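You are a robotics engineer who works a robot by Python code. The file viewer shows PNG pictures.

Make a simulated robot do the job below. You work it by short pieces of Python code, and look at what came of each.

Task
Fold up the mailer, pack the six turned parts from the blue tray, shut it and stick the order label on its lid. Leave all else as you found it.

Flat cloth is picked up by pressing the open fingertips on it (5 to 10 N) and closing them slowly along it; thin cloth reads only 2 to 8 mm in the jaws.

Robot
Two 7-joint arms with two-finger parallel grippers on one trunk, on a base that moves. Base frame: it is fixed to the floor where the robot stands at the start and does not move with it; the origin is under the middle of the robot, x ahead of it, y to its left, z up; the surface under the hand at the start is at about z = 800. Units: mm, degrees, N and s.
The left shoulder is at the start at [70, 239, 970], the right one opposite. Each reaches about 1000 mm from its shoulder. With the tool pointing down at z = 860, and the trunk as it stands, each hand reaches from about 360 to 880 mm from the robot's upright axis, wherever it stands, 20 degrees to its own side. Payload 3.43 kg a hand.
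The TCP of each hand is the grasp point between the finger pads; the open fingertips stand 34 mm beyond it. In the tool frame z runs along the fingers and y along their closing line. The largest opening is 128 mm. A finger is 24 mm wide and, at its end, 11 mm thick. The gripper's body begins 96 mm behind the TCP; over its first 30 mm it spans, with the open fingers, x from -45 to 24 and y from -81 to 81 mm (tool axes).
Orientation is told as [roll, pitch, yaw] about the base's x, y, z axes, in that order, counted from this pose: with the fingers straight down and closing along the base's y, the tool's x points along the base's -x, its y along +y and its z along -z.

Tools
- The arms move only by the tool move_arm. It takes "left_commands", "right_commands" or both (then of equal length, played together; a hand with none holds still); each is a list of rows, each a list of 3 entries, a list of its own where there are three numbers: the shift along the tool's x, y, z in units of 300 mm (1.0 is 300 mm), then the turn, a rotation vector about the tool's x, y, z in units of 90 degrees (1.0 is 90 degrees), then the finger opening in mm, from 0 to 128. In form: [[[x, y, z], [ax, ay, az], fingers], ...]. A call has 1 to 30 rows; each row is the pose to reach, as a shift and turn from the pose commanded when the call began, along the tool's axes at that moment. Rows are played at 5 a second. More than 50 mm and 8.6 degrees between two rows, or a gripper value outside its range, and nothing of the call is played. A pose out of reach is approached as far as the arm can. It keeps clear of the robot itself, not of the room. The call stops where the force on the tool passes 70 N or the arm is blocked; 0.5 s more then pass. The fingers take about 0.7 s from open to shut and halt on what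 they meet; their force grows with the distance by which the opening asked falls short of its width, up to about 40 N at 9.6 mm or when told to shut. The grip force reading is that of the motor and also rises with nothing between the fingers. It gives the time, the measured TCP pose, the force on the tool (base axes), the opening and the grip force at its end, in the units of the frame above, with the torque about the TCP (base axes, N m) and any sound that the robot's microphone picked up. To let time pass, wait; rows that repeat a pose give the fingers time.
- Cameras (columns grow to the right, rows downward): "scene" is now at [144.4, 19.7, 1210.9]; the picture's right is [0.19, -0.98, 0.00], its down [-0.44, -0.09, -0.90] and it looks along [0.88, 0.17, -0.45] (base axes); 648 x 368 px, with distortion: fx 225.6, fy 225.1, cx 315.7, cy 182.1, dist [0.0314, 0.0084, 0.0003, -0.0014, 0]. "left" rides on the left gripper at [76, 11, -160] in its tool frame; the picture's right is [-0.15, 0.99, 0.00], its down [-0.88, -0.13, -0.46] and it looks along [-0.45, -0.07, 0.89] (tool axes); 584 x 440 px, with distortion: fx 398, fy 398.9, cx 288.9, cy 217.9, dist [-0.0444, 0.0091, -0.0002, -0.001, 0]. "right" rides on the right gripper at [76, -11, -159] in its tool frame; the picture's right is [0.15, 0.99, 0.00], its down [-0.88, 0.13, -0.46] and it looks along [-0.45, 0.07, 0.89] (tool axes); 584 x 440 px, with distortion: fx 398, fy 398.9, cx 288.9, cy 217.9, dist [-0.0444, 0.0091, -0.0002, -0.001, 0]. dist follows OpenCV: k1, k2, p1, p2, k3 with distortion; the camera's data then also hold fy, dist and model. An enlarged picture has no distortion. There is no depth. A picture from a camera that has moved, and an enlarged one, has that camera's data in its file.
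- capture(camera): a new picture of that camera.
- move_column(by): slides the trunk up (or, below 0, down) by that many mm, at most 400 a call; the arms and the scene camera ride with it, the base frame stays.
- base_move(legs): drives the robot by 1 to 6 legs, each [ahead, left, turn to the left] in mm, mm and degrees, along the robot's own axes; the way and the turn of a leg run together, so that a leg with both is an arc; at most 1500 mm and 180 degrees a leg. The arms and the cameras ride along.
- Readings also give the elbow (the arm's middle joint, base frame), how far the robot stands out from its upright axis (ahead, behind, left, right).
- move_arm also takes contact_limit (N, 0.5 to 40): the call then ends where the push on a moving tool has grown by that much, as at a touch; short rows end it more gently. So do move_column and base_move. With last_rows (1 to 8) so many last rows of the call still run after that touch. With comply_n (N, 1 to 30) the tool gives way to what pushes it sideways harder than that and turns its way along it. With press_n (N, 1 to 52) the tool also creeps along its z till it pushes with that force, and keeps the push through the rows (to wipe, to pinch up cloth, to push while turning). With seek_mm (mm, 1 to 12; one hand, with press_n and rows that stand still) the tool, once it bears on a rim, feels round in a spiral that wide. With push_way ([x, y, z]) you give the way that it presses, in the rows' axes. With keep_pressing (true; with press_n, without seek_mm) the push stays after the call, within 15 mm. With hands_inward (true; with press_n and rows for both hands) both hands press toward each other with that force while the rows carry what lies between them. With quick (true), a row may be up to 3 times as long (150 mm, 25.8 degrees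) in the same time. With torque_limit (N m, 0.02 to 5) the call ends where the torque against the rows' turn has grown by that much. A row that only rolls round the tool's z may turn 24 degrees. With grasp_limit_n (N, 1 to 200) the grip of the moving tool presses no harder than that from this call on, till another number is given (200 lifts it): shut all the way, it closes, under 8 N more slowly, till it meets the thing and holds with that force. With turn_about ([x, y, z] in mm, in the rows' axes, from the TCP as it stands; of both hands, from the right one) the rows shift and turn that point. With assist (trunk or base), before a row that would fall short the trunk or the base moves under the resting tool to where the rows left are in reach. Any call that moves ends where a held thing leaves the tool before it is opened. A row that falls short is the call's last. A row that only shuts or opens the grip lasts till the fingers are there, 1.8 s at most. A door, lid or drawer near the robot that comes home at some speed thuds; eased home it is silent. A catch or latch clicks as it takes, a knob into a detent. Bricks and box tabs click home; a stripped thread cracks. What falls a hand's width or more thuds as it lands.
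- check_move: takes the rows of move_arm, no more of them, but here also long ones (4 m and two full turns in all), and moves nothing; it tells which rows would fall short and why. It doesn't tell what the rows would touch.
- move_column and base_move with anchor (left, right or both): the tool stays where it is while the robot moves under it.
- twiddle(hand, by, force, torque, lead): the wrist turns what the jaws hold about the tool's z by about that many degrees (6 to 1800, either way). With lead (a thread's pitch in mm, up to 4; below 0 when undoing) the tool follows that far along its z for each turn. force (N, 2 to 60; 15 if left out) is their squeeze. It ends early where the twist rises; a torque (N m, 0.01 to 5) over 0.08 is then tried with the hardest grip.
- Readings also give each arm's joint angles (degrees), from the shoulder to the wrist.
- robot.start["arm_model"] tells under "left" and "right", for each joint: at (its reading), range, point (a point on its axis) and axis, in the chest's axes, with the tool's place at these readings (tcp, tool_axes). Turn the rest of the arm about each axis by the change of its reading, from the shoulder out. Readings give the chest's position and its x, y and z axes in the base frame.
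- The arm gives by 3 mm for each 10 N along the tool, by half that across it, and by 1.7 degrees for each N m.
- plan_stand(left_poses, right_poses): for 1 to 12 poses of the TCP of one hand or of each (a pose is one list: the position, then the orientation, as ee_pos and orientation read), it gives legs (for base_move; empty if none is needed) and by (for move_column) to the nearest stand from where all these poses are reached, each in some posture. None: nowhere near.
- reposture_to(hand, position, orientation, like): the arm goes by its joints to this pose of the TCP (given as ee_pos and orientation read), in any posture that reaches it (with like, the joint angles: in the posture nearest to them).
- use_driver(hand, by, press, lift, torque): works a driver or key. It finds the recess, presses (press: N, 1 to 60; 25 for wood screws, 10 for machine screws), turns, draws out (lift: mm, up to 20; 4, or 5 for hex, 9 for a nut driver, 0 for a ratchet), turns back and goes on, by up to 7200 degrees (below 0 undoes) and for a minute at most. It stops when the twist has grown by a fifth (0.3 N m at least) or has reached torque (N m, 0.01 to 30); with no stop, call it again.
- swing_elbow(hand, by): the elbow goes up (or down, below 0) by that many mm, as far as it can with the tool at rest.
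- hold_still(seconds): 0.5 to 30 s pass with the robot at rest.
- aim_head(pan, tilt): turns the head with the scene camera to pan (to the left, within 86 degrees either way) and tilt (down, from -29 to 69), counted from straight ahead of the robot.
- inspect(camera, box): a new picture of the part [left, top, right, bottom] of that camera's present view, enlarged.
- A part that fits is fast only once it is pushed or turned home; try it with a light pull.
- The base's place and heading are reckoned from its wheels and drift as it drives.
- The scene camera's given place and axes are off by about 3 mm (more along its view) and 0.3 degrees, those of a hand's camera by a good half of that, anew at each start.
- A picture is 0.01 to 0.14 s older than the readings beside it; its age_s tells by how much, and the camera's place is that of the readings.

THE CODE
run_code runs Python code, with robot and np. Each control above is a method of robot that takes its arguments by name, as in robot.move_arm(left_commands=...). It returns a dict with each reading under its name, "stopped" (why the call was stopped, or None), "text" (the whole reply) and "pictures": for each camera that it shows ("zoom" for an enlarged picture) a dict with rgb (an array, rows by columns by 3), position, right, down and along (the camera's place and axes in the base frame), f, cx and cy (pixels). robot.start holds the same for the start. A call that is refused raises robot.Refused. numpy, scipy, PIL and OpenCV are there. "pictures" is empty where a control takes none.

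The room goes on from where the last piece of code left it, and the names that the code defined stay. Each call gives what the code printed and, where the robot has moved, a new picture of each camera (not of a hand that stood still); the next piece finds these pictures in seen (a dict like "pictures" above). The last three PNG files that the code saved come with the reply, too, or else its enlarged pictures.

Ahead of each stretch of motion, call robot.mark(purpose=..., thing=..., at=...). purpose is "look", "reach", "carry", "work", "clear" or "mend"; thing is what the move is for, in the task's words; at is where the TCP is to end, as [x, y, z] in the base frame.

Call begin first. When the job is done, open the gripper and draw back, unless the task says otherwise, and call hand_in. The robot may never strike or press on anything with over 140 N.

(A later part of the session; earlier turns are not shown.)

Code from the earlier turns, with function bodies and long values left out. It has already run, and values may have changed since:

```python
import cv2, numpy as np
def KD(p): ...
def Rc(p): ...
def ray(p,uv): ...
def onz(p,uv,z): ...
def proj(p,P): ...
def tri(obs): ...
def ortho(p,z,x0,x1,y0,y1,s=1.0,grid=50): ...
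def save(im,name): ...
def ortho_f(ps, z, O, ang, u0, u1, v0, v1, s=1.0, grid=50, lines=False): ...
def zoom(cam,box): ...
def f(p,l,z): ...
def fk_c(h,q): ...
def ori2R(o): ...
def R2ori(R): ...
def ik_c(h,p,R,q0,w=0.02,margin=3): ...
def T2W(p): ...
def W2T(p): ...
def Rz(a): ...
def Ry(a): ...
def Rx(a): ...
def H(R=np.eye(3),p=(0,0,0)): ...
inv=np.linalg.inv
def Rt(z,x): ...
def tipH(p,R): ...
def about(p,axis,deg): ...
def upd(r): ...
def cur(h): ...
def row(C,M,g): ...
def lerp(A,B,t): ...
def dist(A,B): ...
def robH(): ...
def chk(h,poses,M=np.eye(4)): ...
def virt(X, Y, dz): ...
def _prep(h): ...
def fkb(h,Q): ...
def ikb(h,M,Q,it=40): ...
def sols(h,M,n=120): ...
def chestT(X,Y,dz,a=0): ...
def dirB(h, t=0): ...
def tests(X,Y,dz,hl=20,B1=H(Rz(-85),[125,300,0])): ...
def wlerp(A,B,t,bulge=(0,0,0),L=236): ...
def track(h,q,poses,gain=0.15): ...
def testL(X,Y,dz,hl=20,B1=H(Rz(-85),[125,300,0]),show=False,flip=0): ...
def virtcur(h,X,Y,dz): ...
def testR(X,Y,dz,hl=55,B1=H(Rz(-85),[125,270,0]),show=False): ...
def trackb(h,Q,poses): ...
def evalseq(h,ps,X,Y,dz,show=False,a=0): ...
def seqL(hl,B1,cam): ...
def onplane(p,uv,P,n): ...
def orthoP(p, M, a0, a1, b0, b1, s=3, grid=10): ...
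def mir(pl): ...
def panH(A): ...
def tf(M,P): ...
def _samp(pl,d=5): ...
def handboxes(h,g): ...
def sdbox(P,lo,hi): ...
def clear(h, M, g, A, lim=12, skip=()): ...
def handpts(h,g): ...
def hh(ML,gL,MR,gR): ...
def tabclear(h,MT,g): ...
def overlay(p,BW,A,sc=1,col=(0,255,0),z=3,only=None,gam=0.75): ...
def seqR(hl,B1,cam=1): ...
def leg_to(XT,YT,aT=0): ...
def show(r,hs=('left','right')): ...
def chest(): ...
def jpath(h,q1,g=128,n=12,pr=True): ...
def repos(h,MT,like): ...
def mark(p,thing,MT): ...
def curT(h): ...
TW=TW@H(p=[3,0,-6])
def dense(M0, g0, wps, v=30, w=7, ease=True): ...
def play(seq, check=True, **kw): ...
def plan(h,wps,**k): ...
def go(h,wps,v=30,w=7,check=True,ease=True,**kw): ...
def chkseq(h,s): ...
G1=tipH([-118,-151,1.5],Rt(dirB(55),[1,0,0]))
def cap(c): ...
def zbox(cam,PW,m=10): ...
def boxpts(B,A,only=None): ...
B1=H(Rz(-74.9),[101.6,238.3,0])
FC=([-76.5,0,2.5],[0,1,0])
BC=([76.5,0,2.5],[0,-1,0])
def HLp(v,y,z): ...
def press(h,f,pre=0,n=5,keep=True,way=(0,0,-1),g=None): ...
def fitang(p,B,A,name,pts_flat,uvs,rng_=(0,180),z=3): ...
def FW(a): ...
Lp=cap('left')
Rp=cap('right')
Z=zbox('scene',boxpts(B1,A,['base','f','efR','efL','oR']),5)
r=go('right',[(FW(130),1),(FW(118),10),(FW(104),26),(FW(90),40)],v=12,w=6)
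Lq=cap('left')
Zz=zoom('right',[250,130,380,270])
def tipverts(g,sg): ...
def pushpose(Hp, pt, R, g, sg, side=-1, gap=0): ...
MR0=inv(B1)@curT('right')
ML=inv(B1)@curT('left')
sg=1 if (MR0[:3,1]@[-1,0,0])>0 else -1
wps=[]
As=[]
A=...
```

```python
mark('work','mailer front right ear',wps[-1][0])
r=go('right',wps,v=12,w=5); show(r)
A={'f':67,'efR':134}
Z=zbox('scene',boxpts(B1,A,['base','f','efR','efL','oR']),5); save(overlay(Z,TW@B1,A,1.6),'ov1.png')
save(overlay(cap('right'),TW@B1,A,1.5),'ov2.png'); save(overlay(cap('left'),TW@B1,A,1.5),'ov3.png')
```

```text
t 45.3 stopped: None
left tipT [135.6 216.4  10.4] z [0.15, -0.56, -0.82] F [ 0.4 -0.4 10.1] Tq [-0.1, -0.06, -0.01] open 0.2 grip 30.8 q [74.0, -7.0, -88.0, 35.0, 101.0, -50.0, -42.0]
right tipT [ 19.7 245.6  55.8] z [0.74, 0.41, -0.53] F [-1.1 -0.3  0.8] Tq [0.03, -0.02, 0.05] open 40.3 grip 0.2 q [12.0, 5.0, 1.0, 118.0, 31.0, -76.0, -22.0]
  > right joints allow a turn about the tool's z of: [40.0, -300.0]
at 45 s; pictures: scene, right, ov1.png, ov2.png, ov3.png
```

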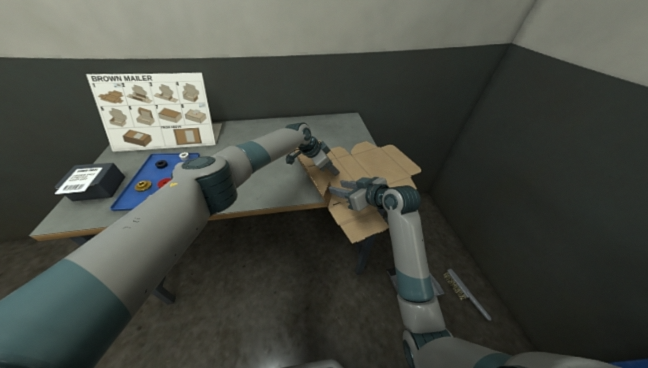

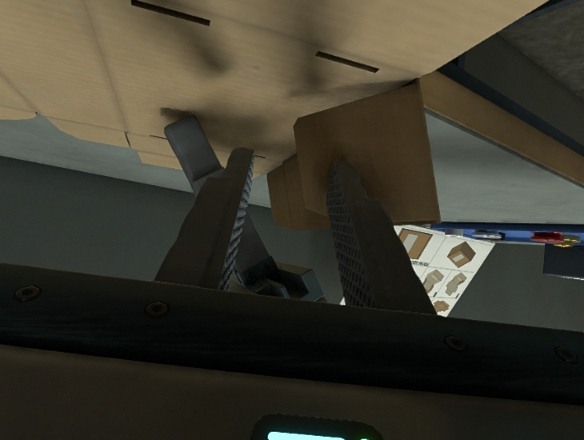

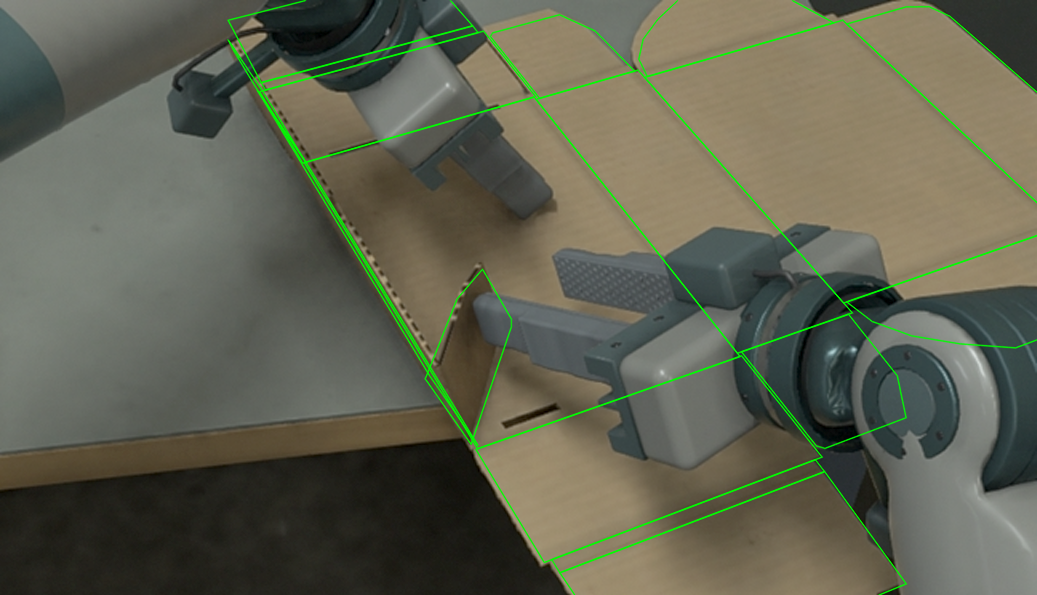

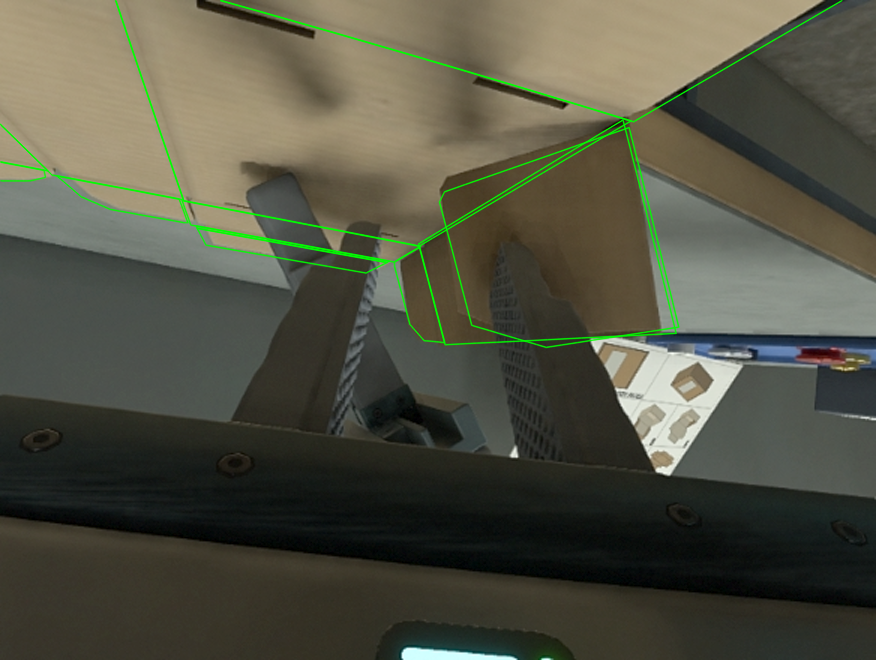

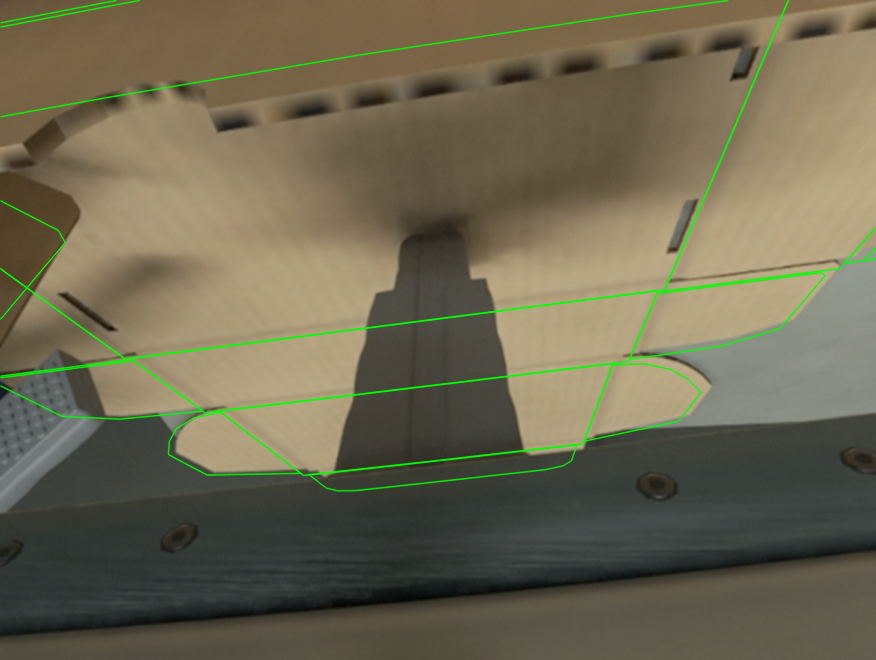

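```python
G2=tipH([118,-152.5,1.5],Rt(dirB(125),[-1,0,0]))
A={'f':72,'efR':72}
MR0=inv(B1)@curT('right')
wr=[(B1@H(p=[8,0,0])@MR0@H(p=[0,0,-55]),40,25),
    (B1@tipH([60,-165,85],Rt(dirB(112,28),[-.5,0,-1])),40),
    (B1@tipH([140,-200,45],Rt(dirB(122,12),[-1,0,-.35])),40),
    (B1@H(p=[0,0,3])@G2@H(p=[0,0,-52]),38,16)]
sr=plan('right',wr,v=30,w=7)
RP=Rt(dirB(0,72),[0,1,0])
LW=B1@tipH([-190,35,150],RP)
ML0=curT('left')
wl=[(H(p=[0,0,25])@ML0@H(p=[0,0,-30]),0,20),(lerp(ML0,LW,.5)@H(p=[0,0,-55]),20),(LW,44)]
sl=plan('left',wl,v=30,w=7)
n=max(len(sl),len(sr)); print(len(sl),len(sr))
def pad(s,n): return s+[s[-1]]*(n-len(s))
for (ML,gl),(MR,gr) in zip(pad(sl,n),pad(sr,n)):
    print(np.round((inv(B1)@ML)[:3,3]),np.round((inv(B1)@MR)[:3,3]),clear('left',inv(B1)@ML,gl,A,20),clear('right',inv(B1)@MR,gr,A,12),hh(ML,gl,MR,gr),tabclear('right',MR,gr))
print(clear('left',inv(B1)@LW,44,{'b':135,'lid':8,'f':72},60))
def BW(a): return B1@H(p=[0,0,1.0])@about(*BC,a)@G2
print(chk('right',[m for m,g in sr]+[BW(a) for a in (0,25,50,75,100,120,135,100,70)],TW))
print(chk('left',[m for m,g in sl]+[B1@tipH([-100,35,90],RP),B1@tipH([-87,35,35],RP)],TW))
```

```text
17 17
[ 7. 27. 47.] [ -17. -115.   80.] [('base', 'tip+', 9.7)] [('efR', 'tip+', -2.8)] 65 51.7
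[ 1. 27. 66.] [  -9. -134.   92.] [] [('efR', 'tip+', -3.2)] 87 64.1
[-6. 27. 84.] [   1. -152.  103.] [] [('efR', 'tip+', -0.1)] 111 74.7
[-21.  28.  96.] [  19. -163.  102.] [] [] 137 72.6
[-38.  29. 107.] [  38. -173.  102.] [] [] 157 71.7
[-55.  30. 118.] [  56. -184.  101.] [] [] 173 72.2
[-72.  32. 129.] [  74. -194.  100.] [] [] 194 72.5
[-89.  33. 139.] [  87. -199.   92.] [] [] 216 67.4
[-106.   34.  150.] [ 100. -205.   85.] [] [] 243 63.9
[-122.   35.  160.] [ 113. -210.   77.] [] [] 273 59.3
[-134.   35.  163.] [ 126. -215.   70.] [] [] 298 54.0
[-146.   35.  167.] [ 139. -221.   62.] [] [] 320 50.3
[-158.   35.  170.] [ 153. -226.   55.] [] [] 341 48.4
[-170.   35.  174.] [ 160. -227.   43.] [] [] 357 44.3
[-182.   35.  177.] [ 163. -225.   27.] [] [] 370 41.6
[-194.   35.  181.] [ 166. -224.   12.] [] [] 385 39.9
[-201.   35.  182.] [ 167. -223.    4.] [] [] 393 39.0
[('tuck', 'tip+', 16.3)]
every row is in reach
every row is in reach
at 45 s; pictures: scene
```

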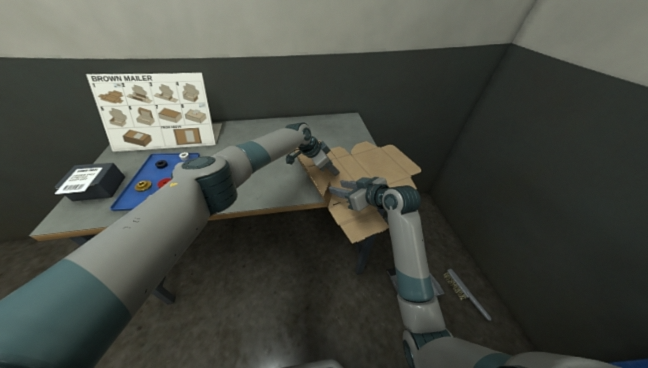

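```python
r=upd(robot.hold_still(seconds=4)); show(r,['right'])
mark('reach','mailer back right ear',B1@G2)
r=play({'right':sr}); show(r)
A={'f':72,'efR':72}
Z=zbox('scene',boxpts(B1,A,['base','f','efR','ebR','oR']),5); save(overlay(Z,TW@B1,A,1.6),'ov1.png')
save(overlay(cap('right'),TW@B1,A,1.5),'ov2.png'); save(overlay(cap('left'),TW@B1,A,1.5),'ov3.png')
```

```text
t 49.4 stopped: None
right tipT [ 19.9 245.9  55.8] z [0.74, 0.41, -0.53] F [-0.9  0.6  0. ] Tq [-0.03, -0.0, 0.04] open 40.2 grip 0.5 q [12.0, 5.0, 1.0, 118.0, 31.0, -76.0, -22.0]
t 53.3 stopped: None
left tipT [135.8 216.4  10.4] z [0.15, -0.56, -0.82] F [0.1 1.1 7.7] Tq [-0.06, -0.04, 0.01] open 0.2 grip 30.8 q [74.0, -6.0, -88.0, 36.0, 101.0, -50.0, -42.0]
right tipT [-46.9  47.6   5.4] z [0.64, 0.77, 0.0] F [-0.5 -0.1  0. ] Tq [0.0, -0.01, 0.0] open 38.4 grip 0.0 q [13.0, 10.0, 42.0, 78.0, 89.0, -94.0, 4.0]
  > right joints allow a turn about the tool's z of: [170.0, -170.0]
at 53 s; pictures: scene, right, ov1.png, ov2.png, ov3.png
```

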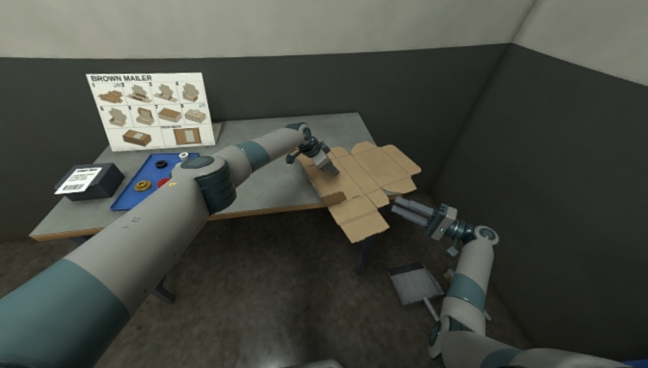

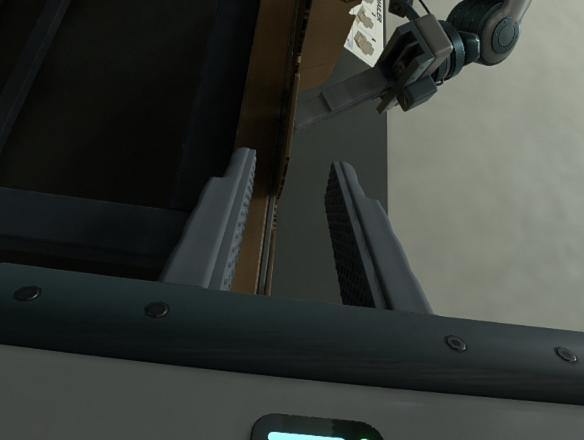

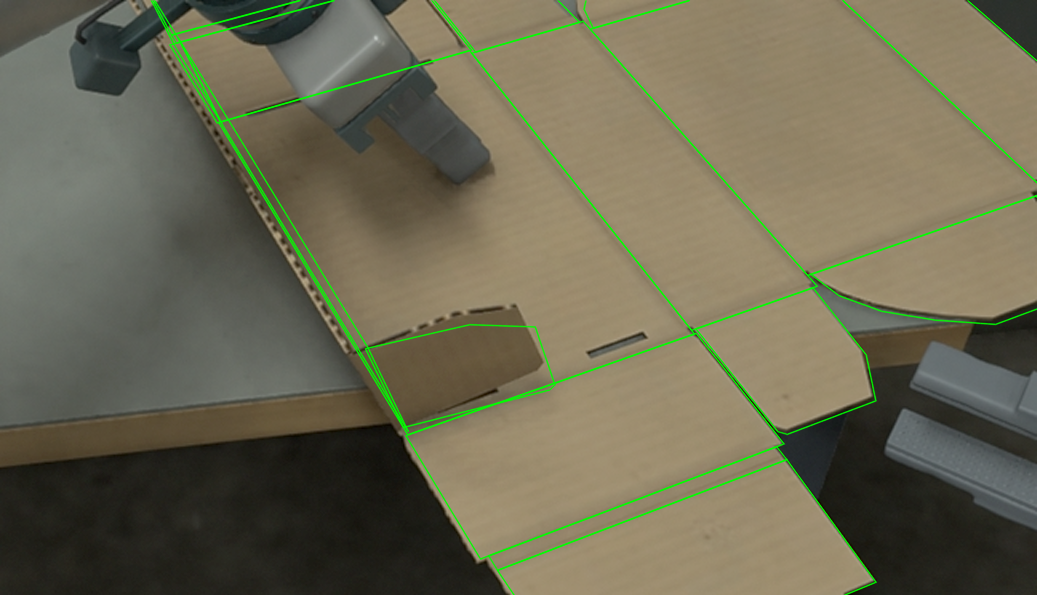

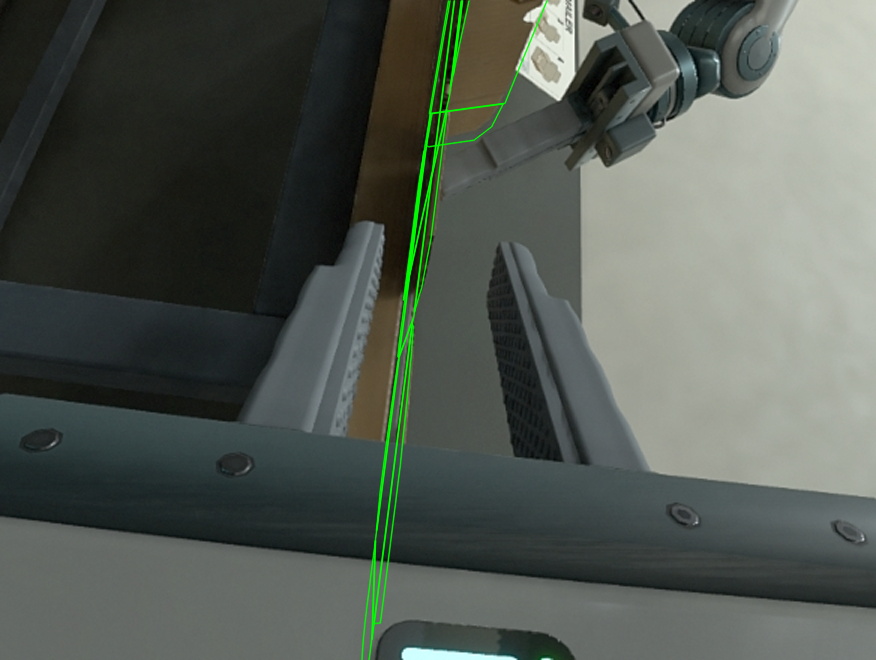

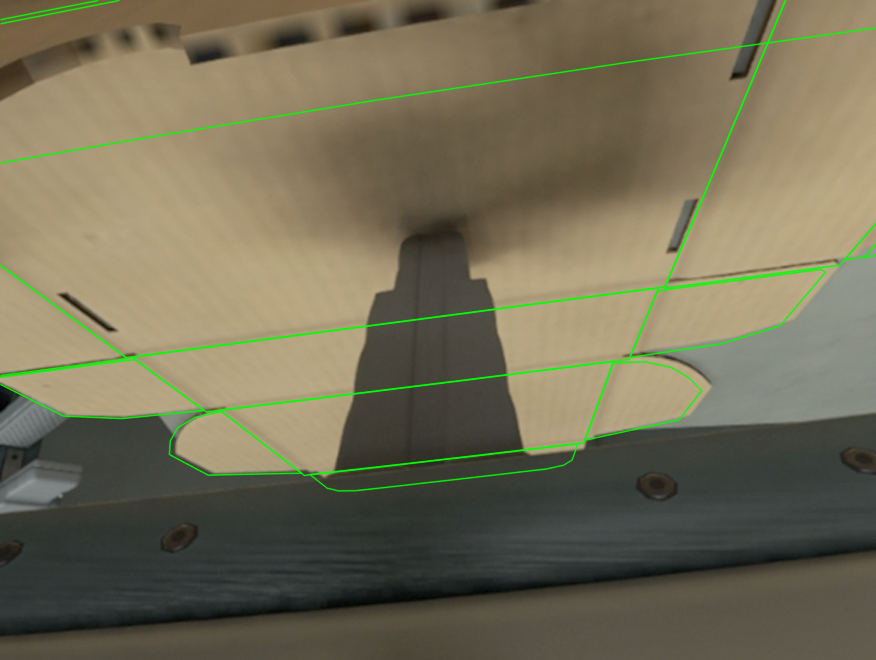

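```python
LW=B1@tipH([-215,35,140],RP)
ML0=curT('left')
wl=[(H(p=[0,0,25])@ML0@H(p=[0,0,-30]),0,20),(lerp(ML0,LW,.5)@H(p=[0,0,-60]),20),(LW,44)]
sl=plan('left',wl,v=32,w=7.5)
A={'f':66,'efR':78}
print([clear('left',inv(B1)@M,g,A,15,['base']) for M,g in sl], clear('left',inv(B1)@LW,44,{'b':135,'lid':8,'f':66},60))
sr=plan('right',[(BW(0)@H(p=[0,0,-25]),34,9),(BW(0),30,7)])
sr=sr+[(BW(0),g) for g in (30,30,22,14,6)]
mark('reach','mailer back right ear',BW(0))
r=play({'left':sl,'right':sr}); show(r)
r=play({'right':[(BW(0),0)]*3}); show(r,['right'])
save(overlay(cap('right'),TW@B1,A,1.5),'ov2.png'); save(overlay(cap('left'),TW@B1,A,1.5),'ov3.png')
Z=zbox('scene',boxpts(B1,A,['base','f','efR','ebR','oR','dR']),5); save(overlay(Z,TW@B1,A,1.6),'ov1.png')
```

```text
[[], [], [], [], [], [], [], [], [], [], [], [], [], [], [], []] [('tuck', 'tip+', 43.1)]
t 58.3 stopped: None
left tipT [ 79.5 453.6 137. ] z [0.07, -0.3, -0.95] F [ 0.  -0.6  0.1] Tq [-0.03, 0.01, -0.01] open 44.3 grip 0.0 q [88.0, 23.0, -90.0, 77.0, 95.0, -72.0, -112.0]
right tipT [-17.9  83.    2.2] z [0.64, 0.77, -0.0] F [ 0.4  0.4 -0.3] Tq [-0.01, 0.01, -0.02] open 7.0 grip 0.0 q [15.0, 7.0, 40.0, 77.0, 86.0, -92.0, 3.0]
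  > left joints allow a turn about the tool's z of: [60.0, -310.0]
  > right joints allow a turn about the tool's z of: [170.0, -170.0]
t 59.5 stopped: None
right tipT [-12.7  84.8   2.9] z [0.64, 0.77, 0.0] F [0.5 0.2 0.2] Tq [-0.01, 0.01, -0.07] open 2.0 grip 24.6 q [15.0, 7.0, 40.0, 77.0, 86.0, -91.0, 3.0]
  > right joints allow a turn about the tool's z of: [170.0, -170.0]
at 60 s; pictures: scene, right, left, ov2.png, ov3.png, ov1.png
```

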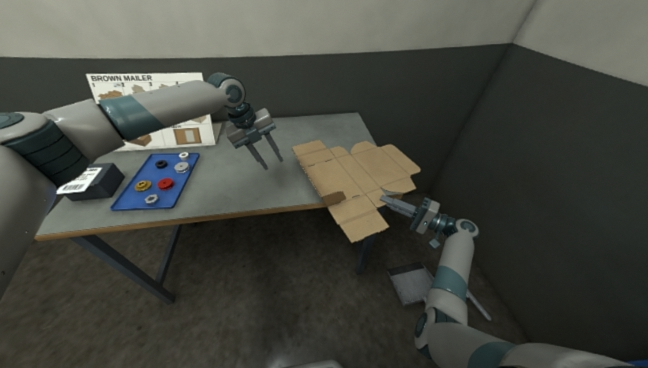

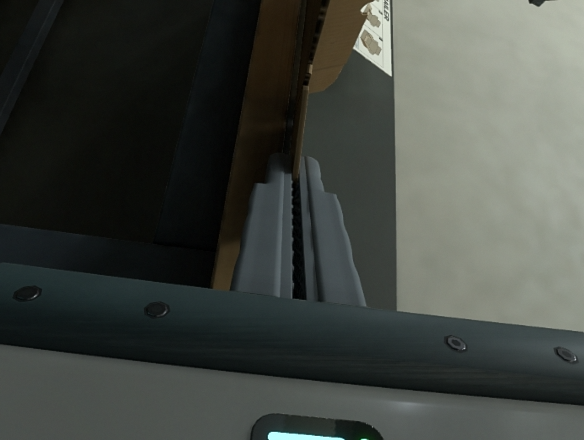

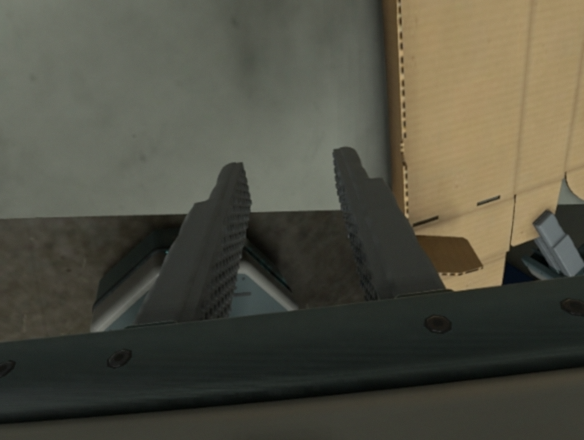

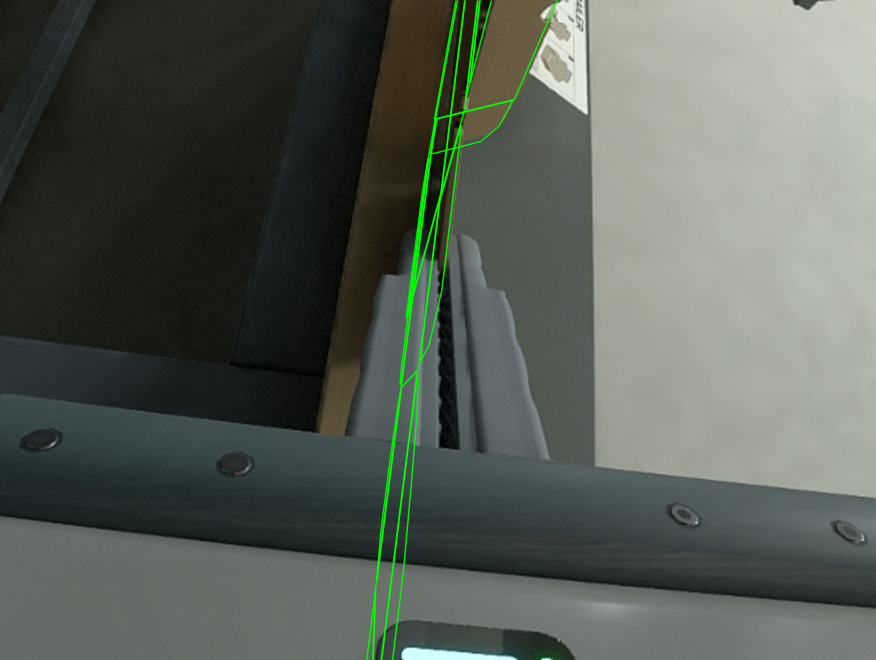

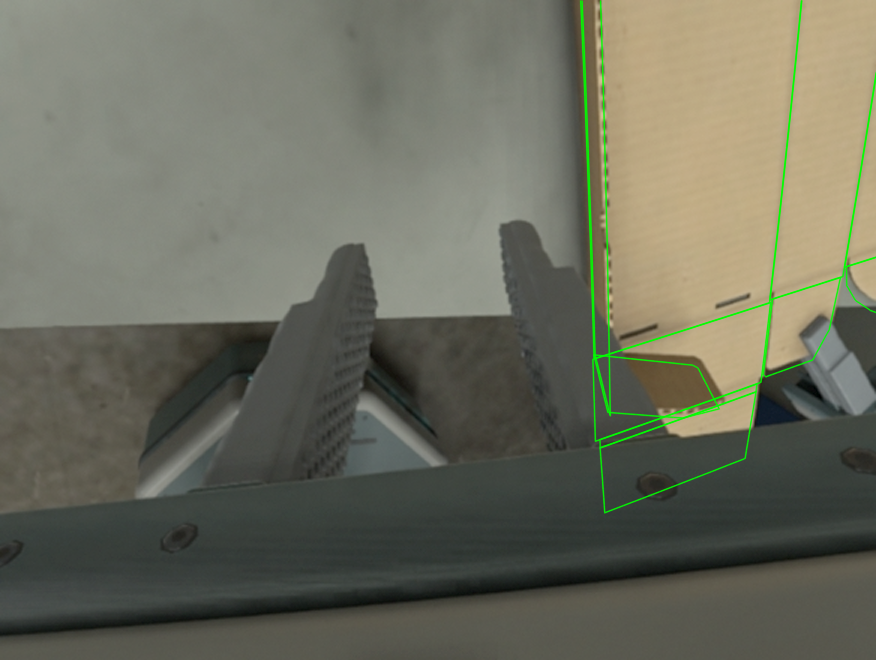

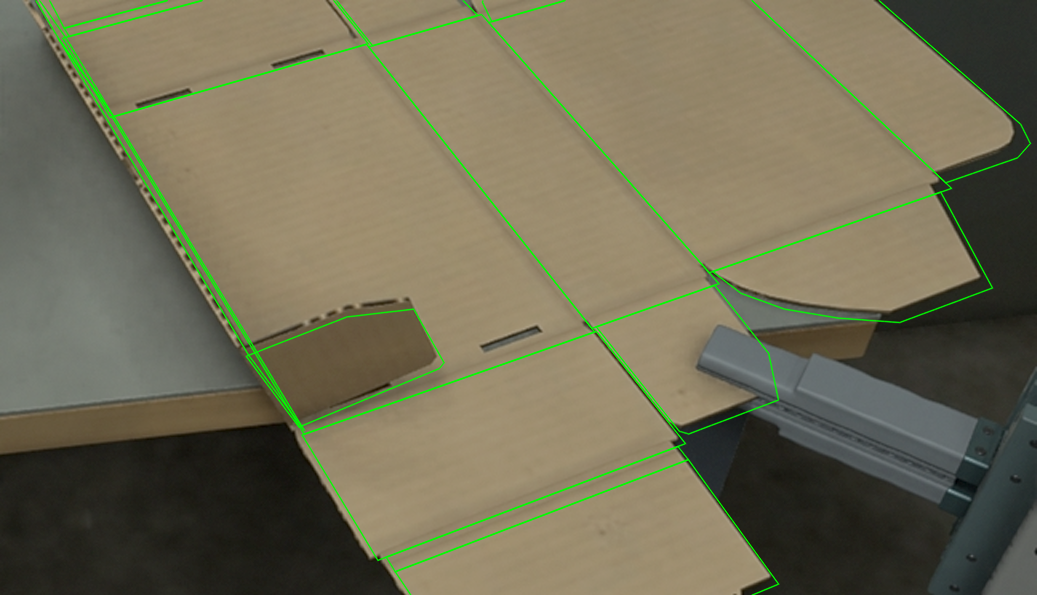

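```python
B1=H(Rz(-74.4),[103,238.5,0])
GB=inv(B1)@curT('right'); GB=tipH(GB[:3,3]+34*GB[:3,2]-[0,0,(GB[:3,3]+34*GB[:3,2])[2]-1.5],Rt([GB[0,2],GB[1,2],0],[GB[0,0],GB[1,0],0]))
print(GB[:3,3]+34*GB[:3,2])
def BW(a): return B1@H(p=[0,0,1.5])@about(*BC,a)@GB
mark('work','mailer back wall',BW(132))
r=go('right',[(BW(a),0) for a in range(12,133,12)],v=20,w=5.5); show(r,['right'])
A={'f':66,'efR':79,'b':132,'lid':5}
Z=zbox('scene',boxpts(B1,A,['base','f','efR','ebR','oR','dR','dL','tuck']),5); save(overlay(Z,TW@B1,A,1.6),'ov1.png')
save(overlay(cap('right'),TW@B1,A,1.5),'ov2.png'); save(overlay(cap('left'),TW@B1,A,1.5),'ov3.png')
```

```text
[ 117.  -152.8    1.5]
t 65.2 stopped: None
right tipT [-31.2 150.6  33.7] z [0.89, -0.14, -0.43] F [0.2 0.4 0.4] Tq [0.13, -0.0, -0.03] open 2.2 grip 24.9 q [-3.0, 6.0, -7.0, 127.0, -14.0, -62.0, -29.0]
  > right joints allow a turn about the tool's z of: [30.0, -260.0]
at 65 s; pictures: scene, right, ov1.png, ov2.png, ov3.png
```

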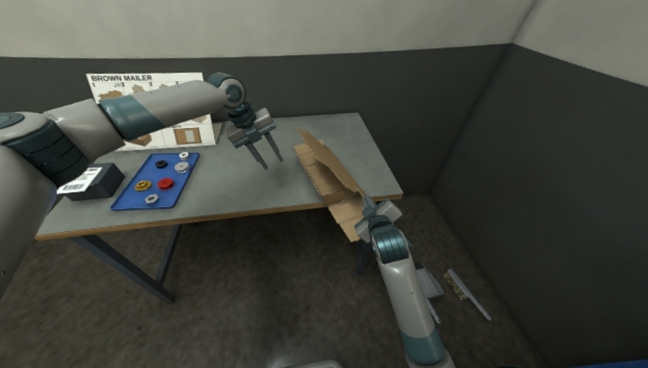

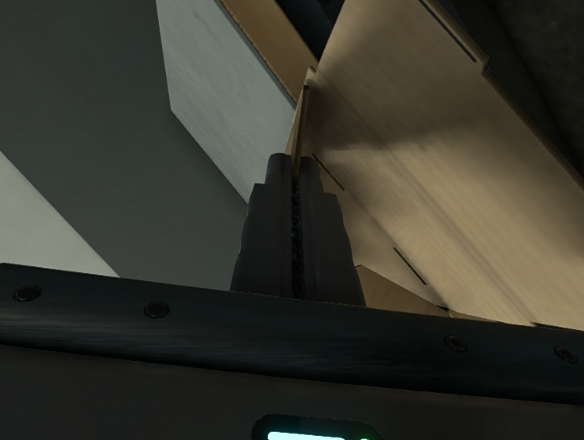

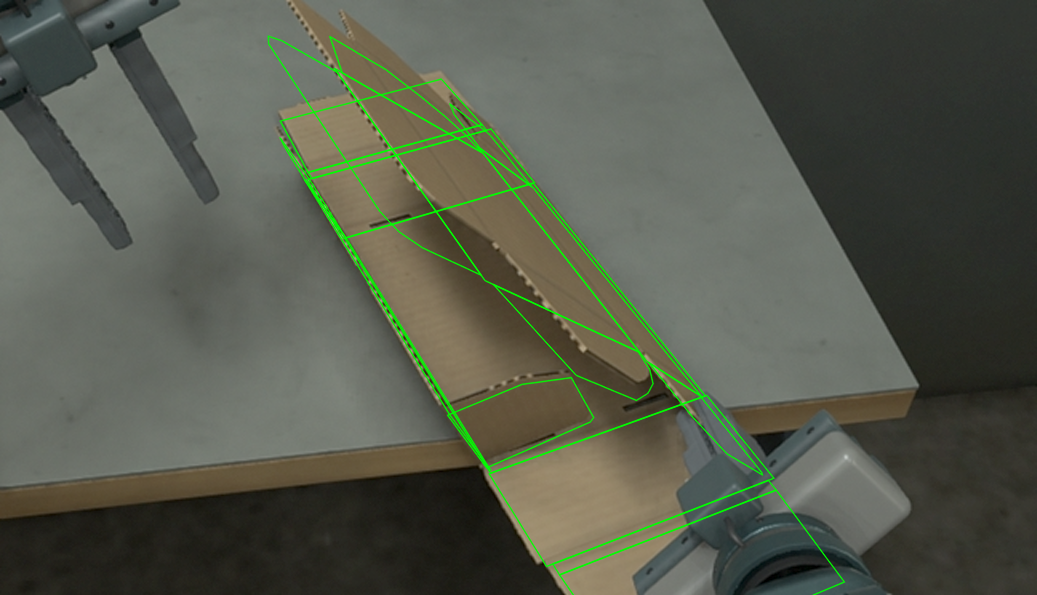

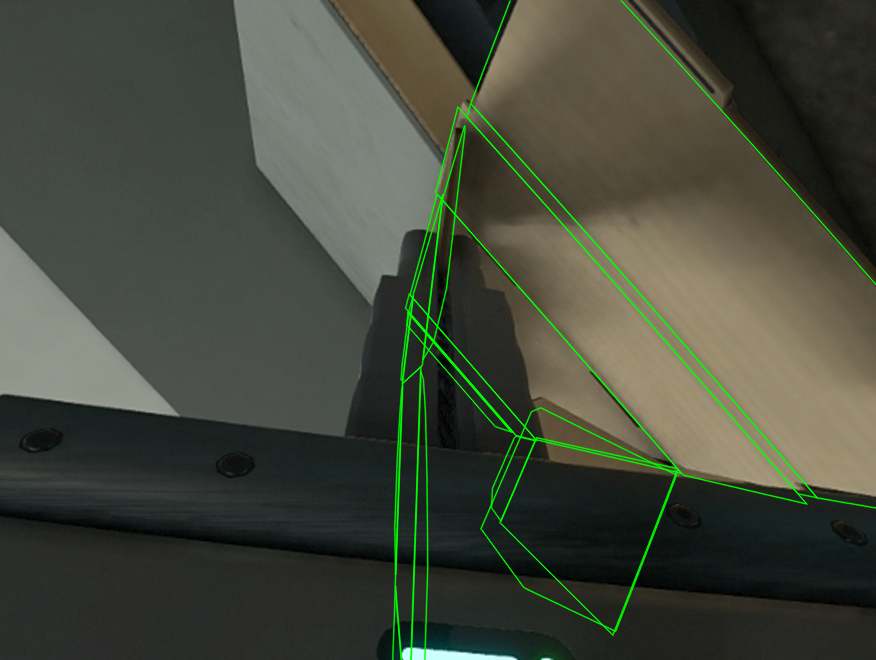

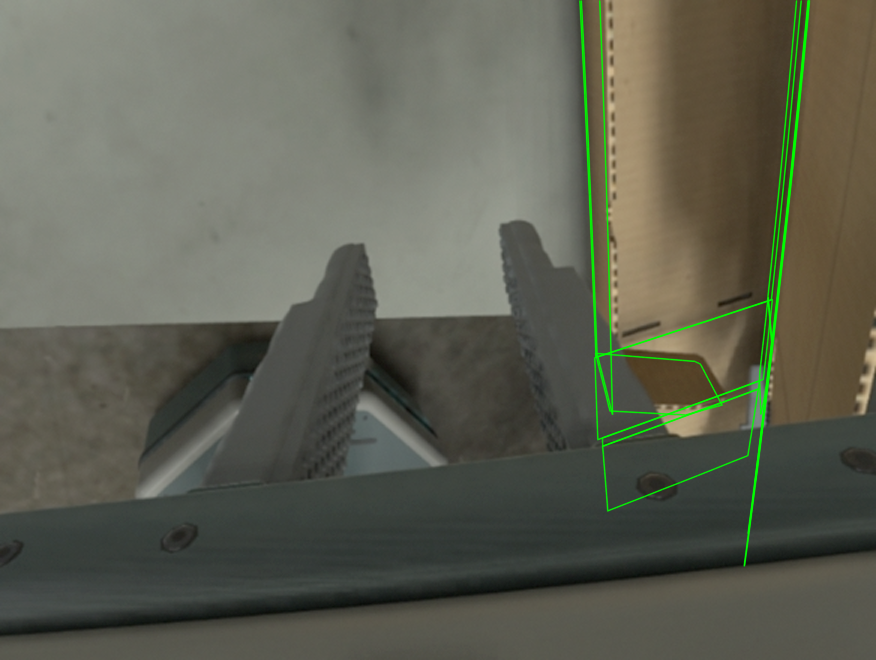

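```python
r=upd(robot.hold_still(seconds=10)); show(r,['right'])
r=go('right',[(BW(120),0),(BW(105),0),(BW(92),0),(BW(84),14),(BW(74),44)],v=20,w=5.5); show(r,['right'])
A={'f':66,'efR':79,'b':70}
Z=zbox('scene',boxpts(B1,A,['base','f','efR','ebR','oR','dR','dL','tuck']),5); save(overlay(Z,TW@B1,A,1.6),'ov1.png')
save(overlay(cap('right'),TW@B1,A,1.5),'ov2.png'); save(overlay(cap('left'),TW@B1,A,1.5),'ov3.png')
```

```text
t 75.2 stopped: None
right tipT [-31.5 150.9  33.9] z [0.89, -0.14, -0.43] F [ 0.1 -0.8  1. ] Tq [0.13, -0.01, -0.04] open 2.2 grip 25.1 q [-3.0, 6.0, -7.0, 127.0, -14.0, -62.0, -29.0]
t 78.2 stopped: None
right tipT [-20.2 110.7  43.7] z [0.76, 0.37, -0.54] F [0.3 0.2 0.1] Tq [0.01, 0.01, 0.03] open 44.6 grip 0.1 q [7.0, 11.0, 18.0, 119.0, 43.0, -80.0, -12.0]
  > right joints allow a turn about the tool's z of: [80.0, -310.0]
at 78 s; pictures: scene, right, ov1.png, ov2.png, ov3.png
```

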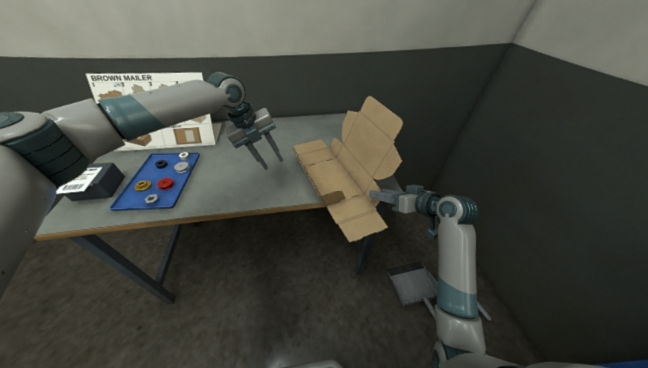

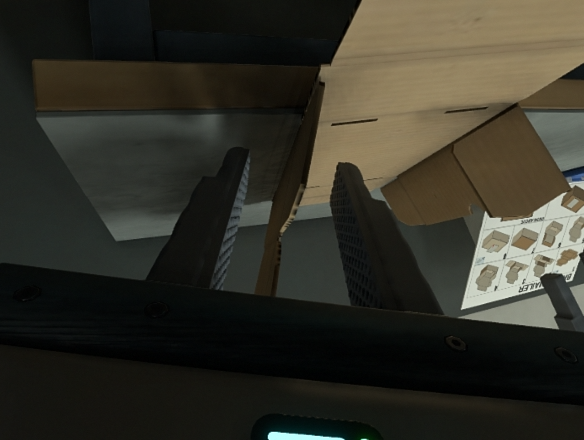

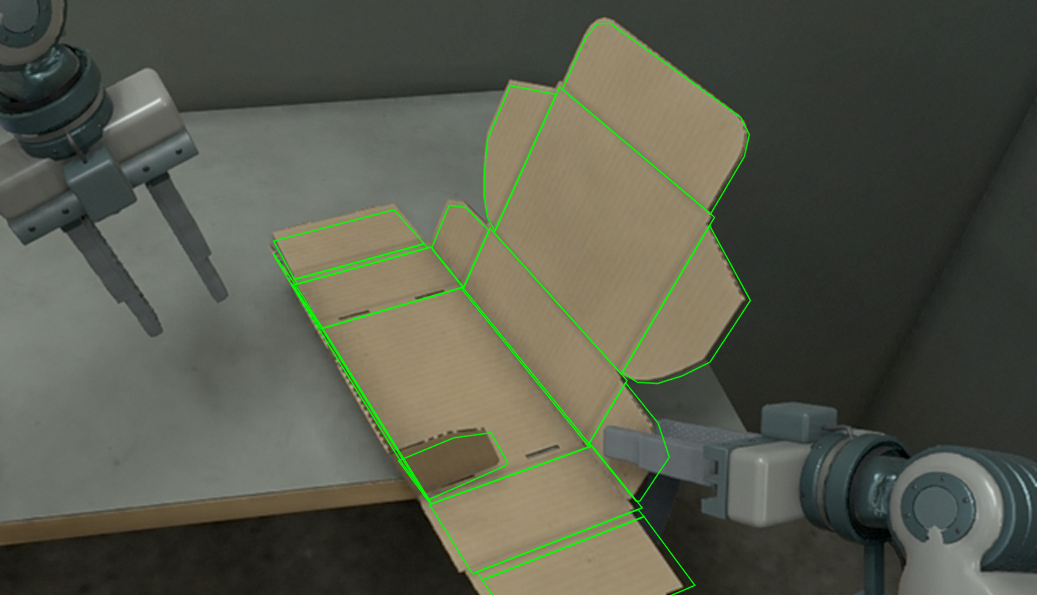

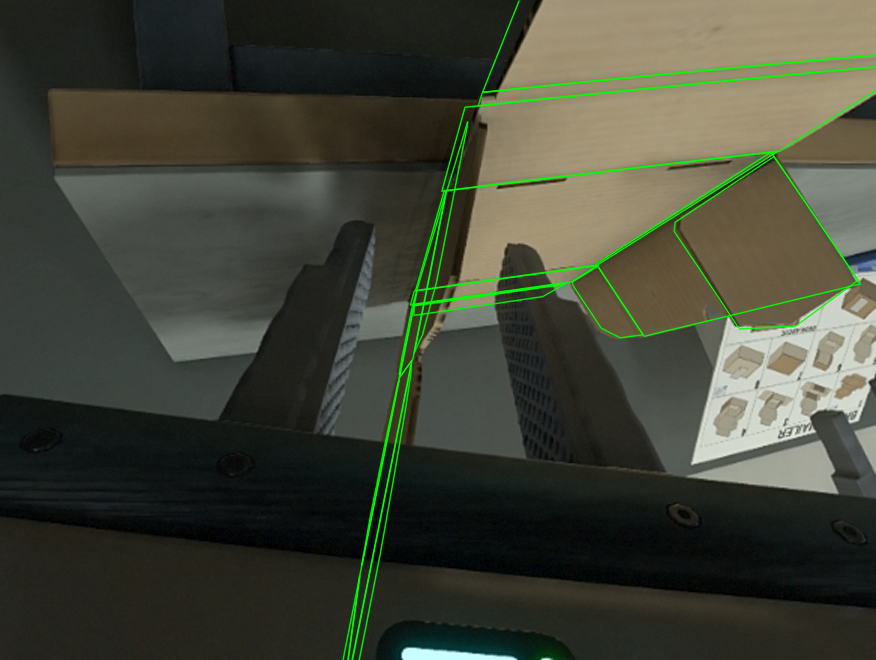

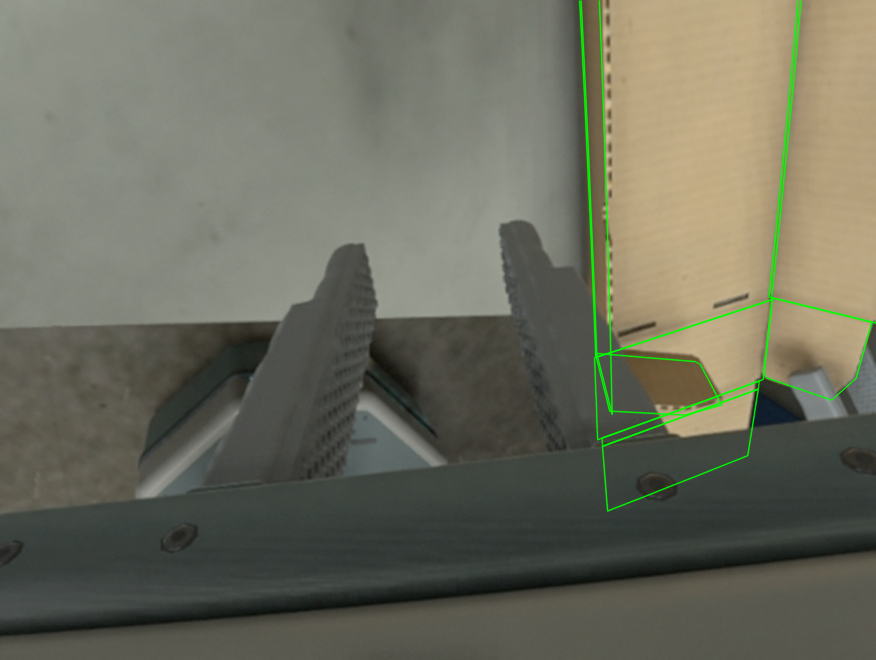

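```python
B1=B1@H(p=[-2.2,0,0])
A={'f':66,'efR':79,'b':70}
def wallgrip(name,A,pt,zdir_flat,xdir_flat):
    Hp=panH(A)[name]; return Hp@tipH([pt[0],pt[1],1.5],Rt(zdir_flat,xdir_flat))
GL=wallgrip('f',{'f':68},(-76.5-34,40),[1,0,0],[0,1,0]); print(GL[:3,3]+34*GL[:3,2],GL[:3,2])
wl=[(B1@H(p=[-12,0,0])@GL@H(p=[0,0,-75]),44,28),(B1@GL@H(p=[0,0,-45]),42,16),(B1@GL,34,12)]
sl=plan('left',wl)
for M,g in sl: print(np.round((inv(B1)@M)[:3,3]),clear('left',inv(B1)@M,g,A,12))
MR0=inv(B1)@curT('right'); sg=1 if (MR0[:3,1]@[1,0,0])>0 else -1; print('outer',sg,np.round(MR0[:3,3]+34*MR0[:3,2]),MR0[:3,:3].round(2))
wps=[]
for al,th,r_,hd in ((6,72,44,96),(30,75,50,94),(55,76,52,94),(80,75,52,92),(100,73,52,88),(118,71,52,82),(134,69,52,78)):
    A2=dict(A,b=th,ebR=al,f=68); Rr=Rt(dirB(hd,30),[0,0,-1])
    M=pushpose(panH(A2)['ebR'],(76.5+40,-114.5-r_),Rr,24,sg); wps.append((B1@M,24))
    print(al,np.round(M[:3,3]+34*M[:3,2]),clear('right',M,24,A2,14),hh(GL,0,M,24))
print(chk('right',[w[0] for w in wps],TW)); print(chkseq('left',sl))
```

```text
[-89.2  40.   33. ] [ 0.4  0.  -0.9]
[-210.   36.  164.] []
[-187.   37.  154.] []
[-163.   39.  143.] []
[-141.   40.  133.] []
[-132.   40.  122.] []
[-122.   40.  111.] []
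[-116.   40.  100.] []
[-112.   40.   90.] []
[-108.   40.   80.] []
[-104.   40.   70.] []
[-102.   40.   65.] []
outer -1 [  92. -153.   44.] [[-0.2 -1.  -0.1]
 [-0.6 -0.   0.8]
 [-0.8  0.3 -0.5]]
6 [  77. -161.   38.] [('ebR', 'tip-', 0.0)] 229
30 [  55. -165.   44.] [('ebR', 'tip-', 1.0)] 219
55 [  33. -154.   49.] [('ebR', 'tip-', 0.5)] 200
80 [  22. -132.   53.] [('ebR', 'tip-', 0.7)] 175
100 [  21. -112.   55.] [('ebR', 'tip-', 0.2)] 157
118 [ 26. -94.  55.] [('ebR', 'tip-', -0.1)] 143
134 [ 35. -79.  54.] [('ebR', 'tip-', 0.6)] 137
every row is in reach
every row is in reach
at 78 s; pictures: scene
```

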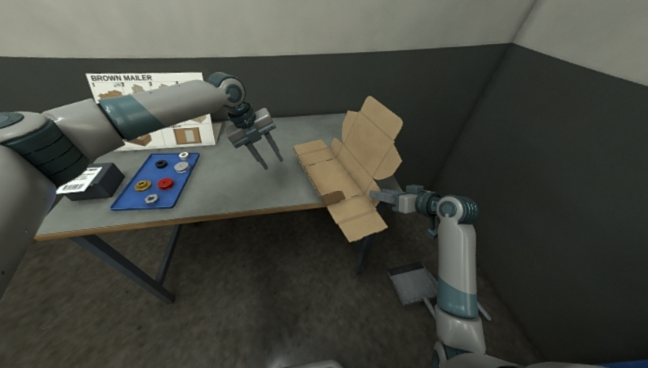

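```python
mark('reach','mailer front wall',B1@GL)
r=play({'left':sl}); 
r=play({'left':[(B1@GL,g) for g in (20,8,0,0)]},grasp_limit_n=25); show(r,['left'])
mark('work','mailer back right ear',wps[-1][0])
r=go('right',wps,v=12,w=5); show(r)
A={'f':68,'efR':79,'b':70,'ebR':134}
Z=zbox('scene',boxpts(B1,A,['base','f','efR','ebR','oR','dR','dL','tuck']),5); save(overlay(Z,TW@B1,A,1.6),'ov1.png')
save(overlay(cap('right'),TW@B1,A,1.5),'ov2.png'); save(overlay(cap('left'),TW@B1,A,1.5),'ov3.png')
```

```text
t 83.4 stopped: None
left tipT [118.6 337.5  33.1] z [0.11, -0.36, -0.93] F [-0.7  0.2  2.5] Tq [0.05, -0.19, -0.04] open 2.7 grip 25.0 q [79.0, 7.0, -90.0, 55.0, 92.0, -62.0, -118.0]
  > left joints allow a turn about the tool's z of: [50.0, -290.0]
t 87.3 stopped: None
left tipT [117.7 338.2  32.7] z [0.1, -0.36, -0.93] F [2.2 1.4 1. ] Tq [-0.05, 0.12, 0.21] open 2.7 grip 23.9 q [79.0, 7.0, -90.0, 55.0, 92.0, -62.0, -117.0]
right tipT [ 35.4 186.8  52.5] z [0.86, 0.05, -0.5] F [-1.1 -1.3 -0.9] Tq [-0.0, 0.03, -0.06] open 23.7 grip 0.2 q [9.0, -7.0, 6.0, 121.0, 4.0, -70.0, -13.0]
  > right joints allow a turn about the tool's z of: [0.0, -300.0]
at 87 s; pictures: scene, right, left, ov1.png, ov2.png, ov3.png
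```

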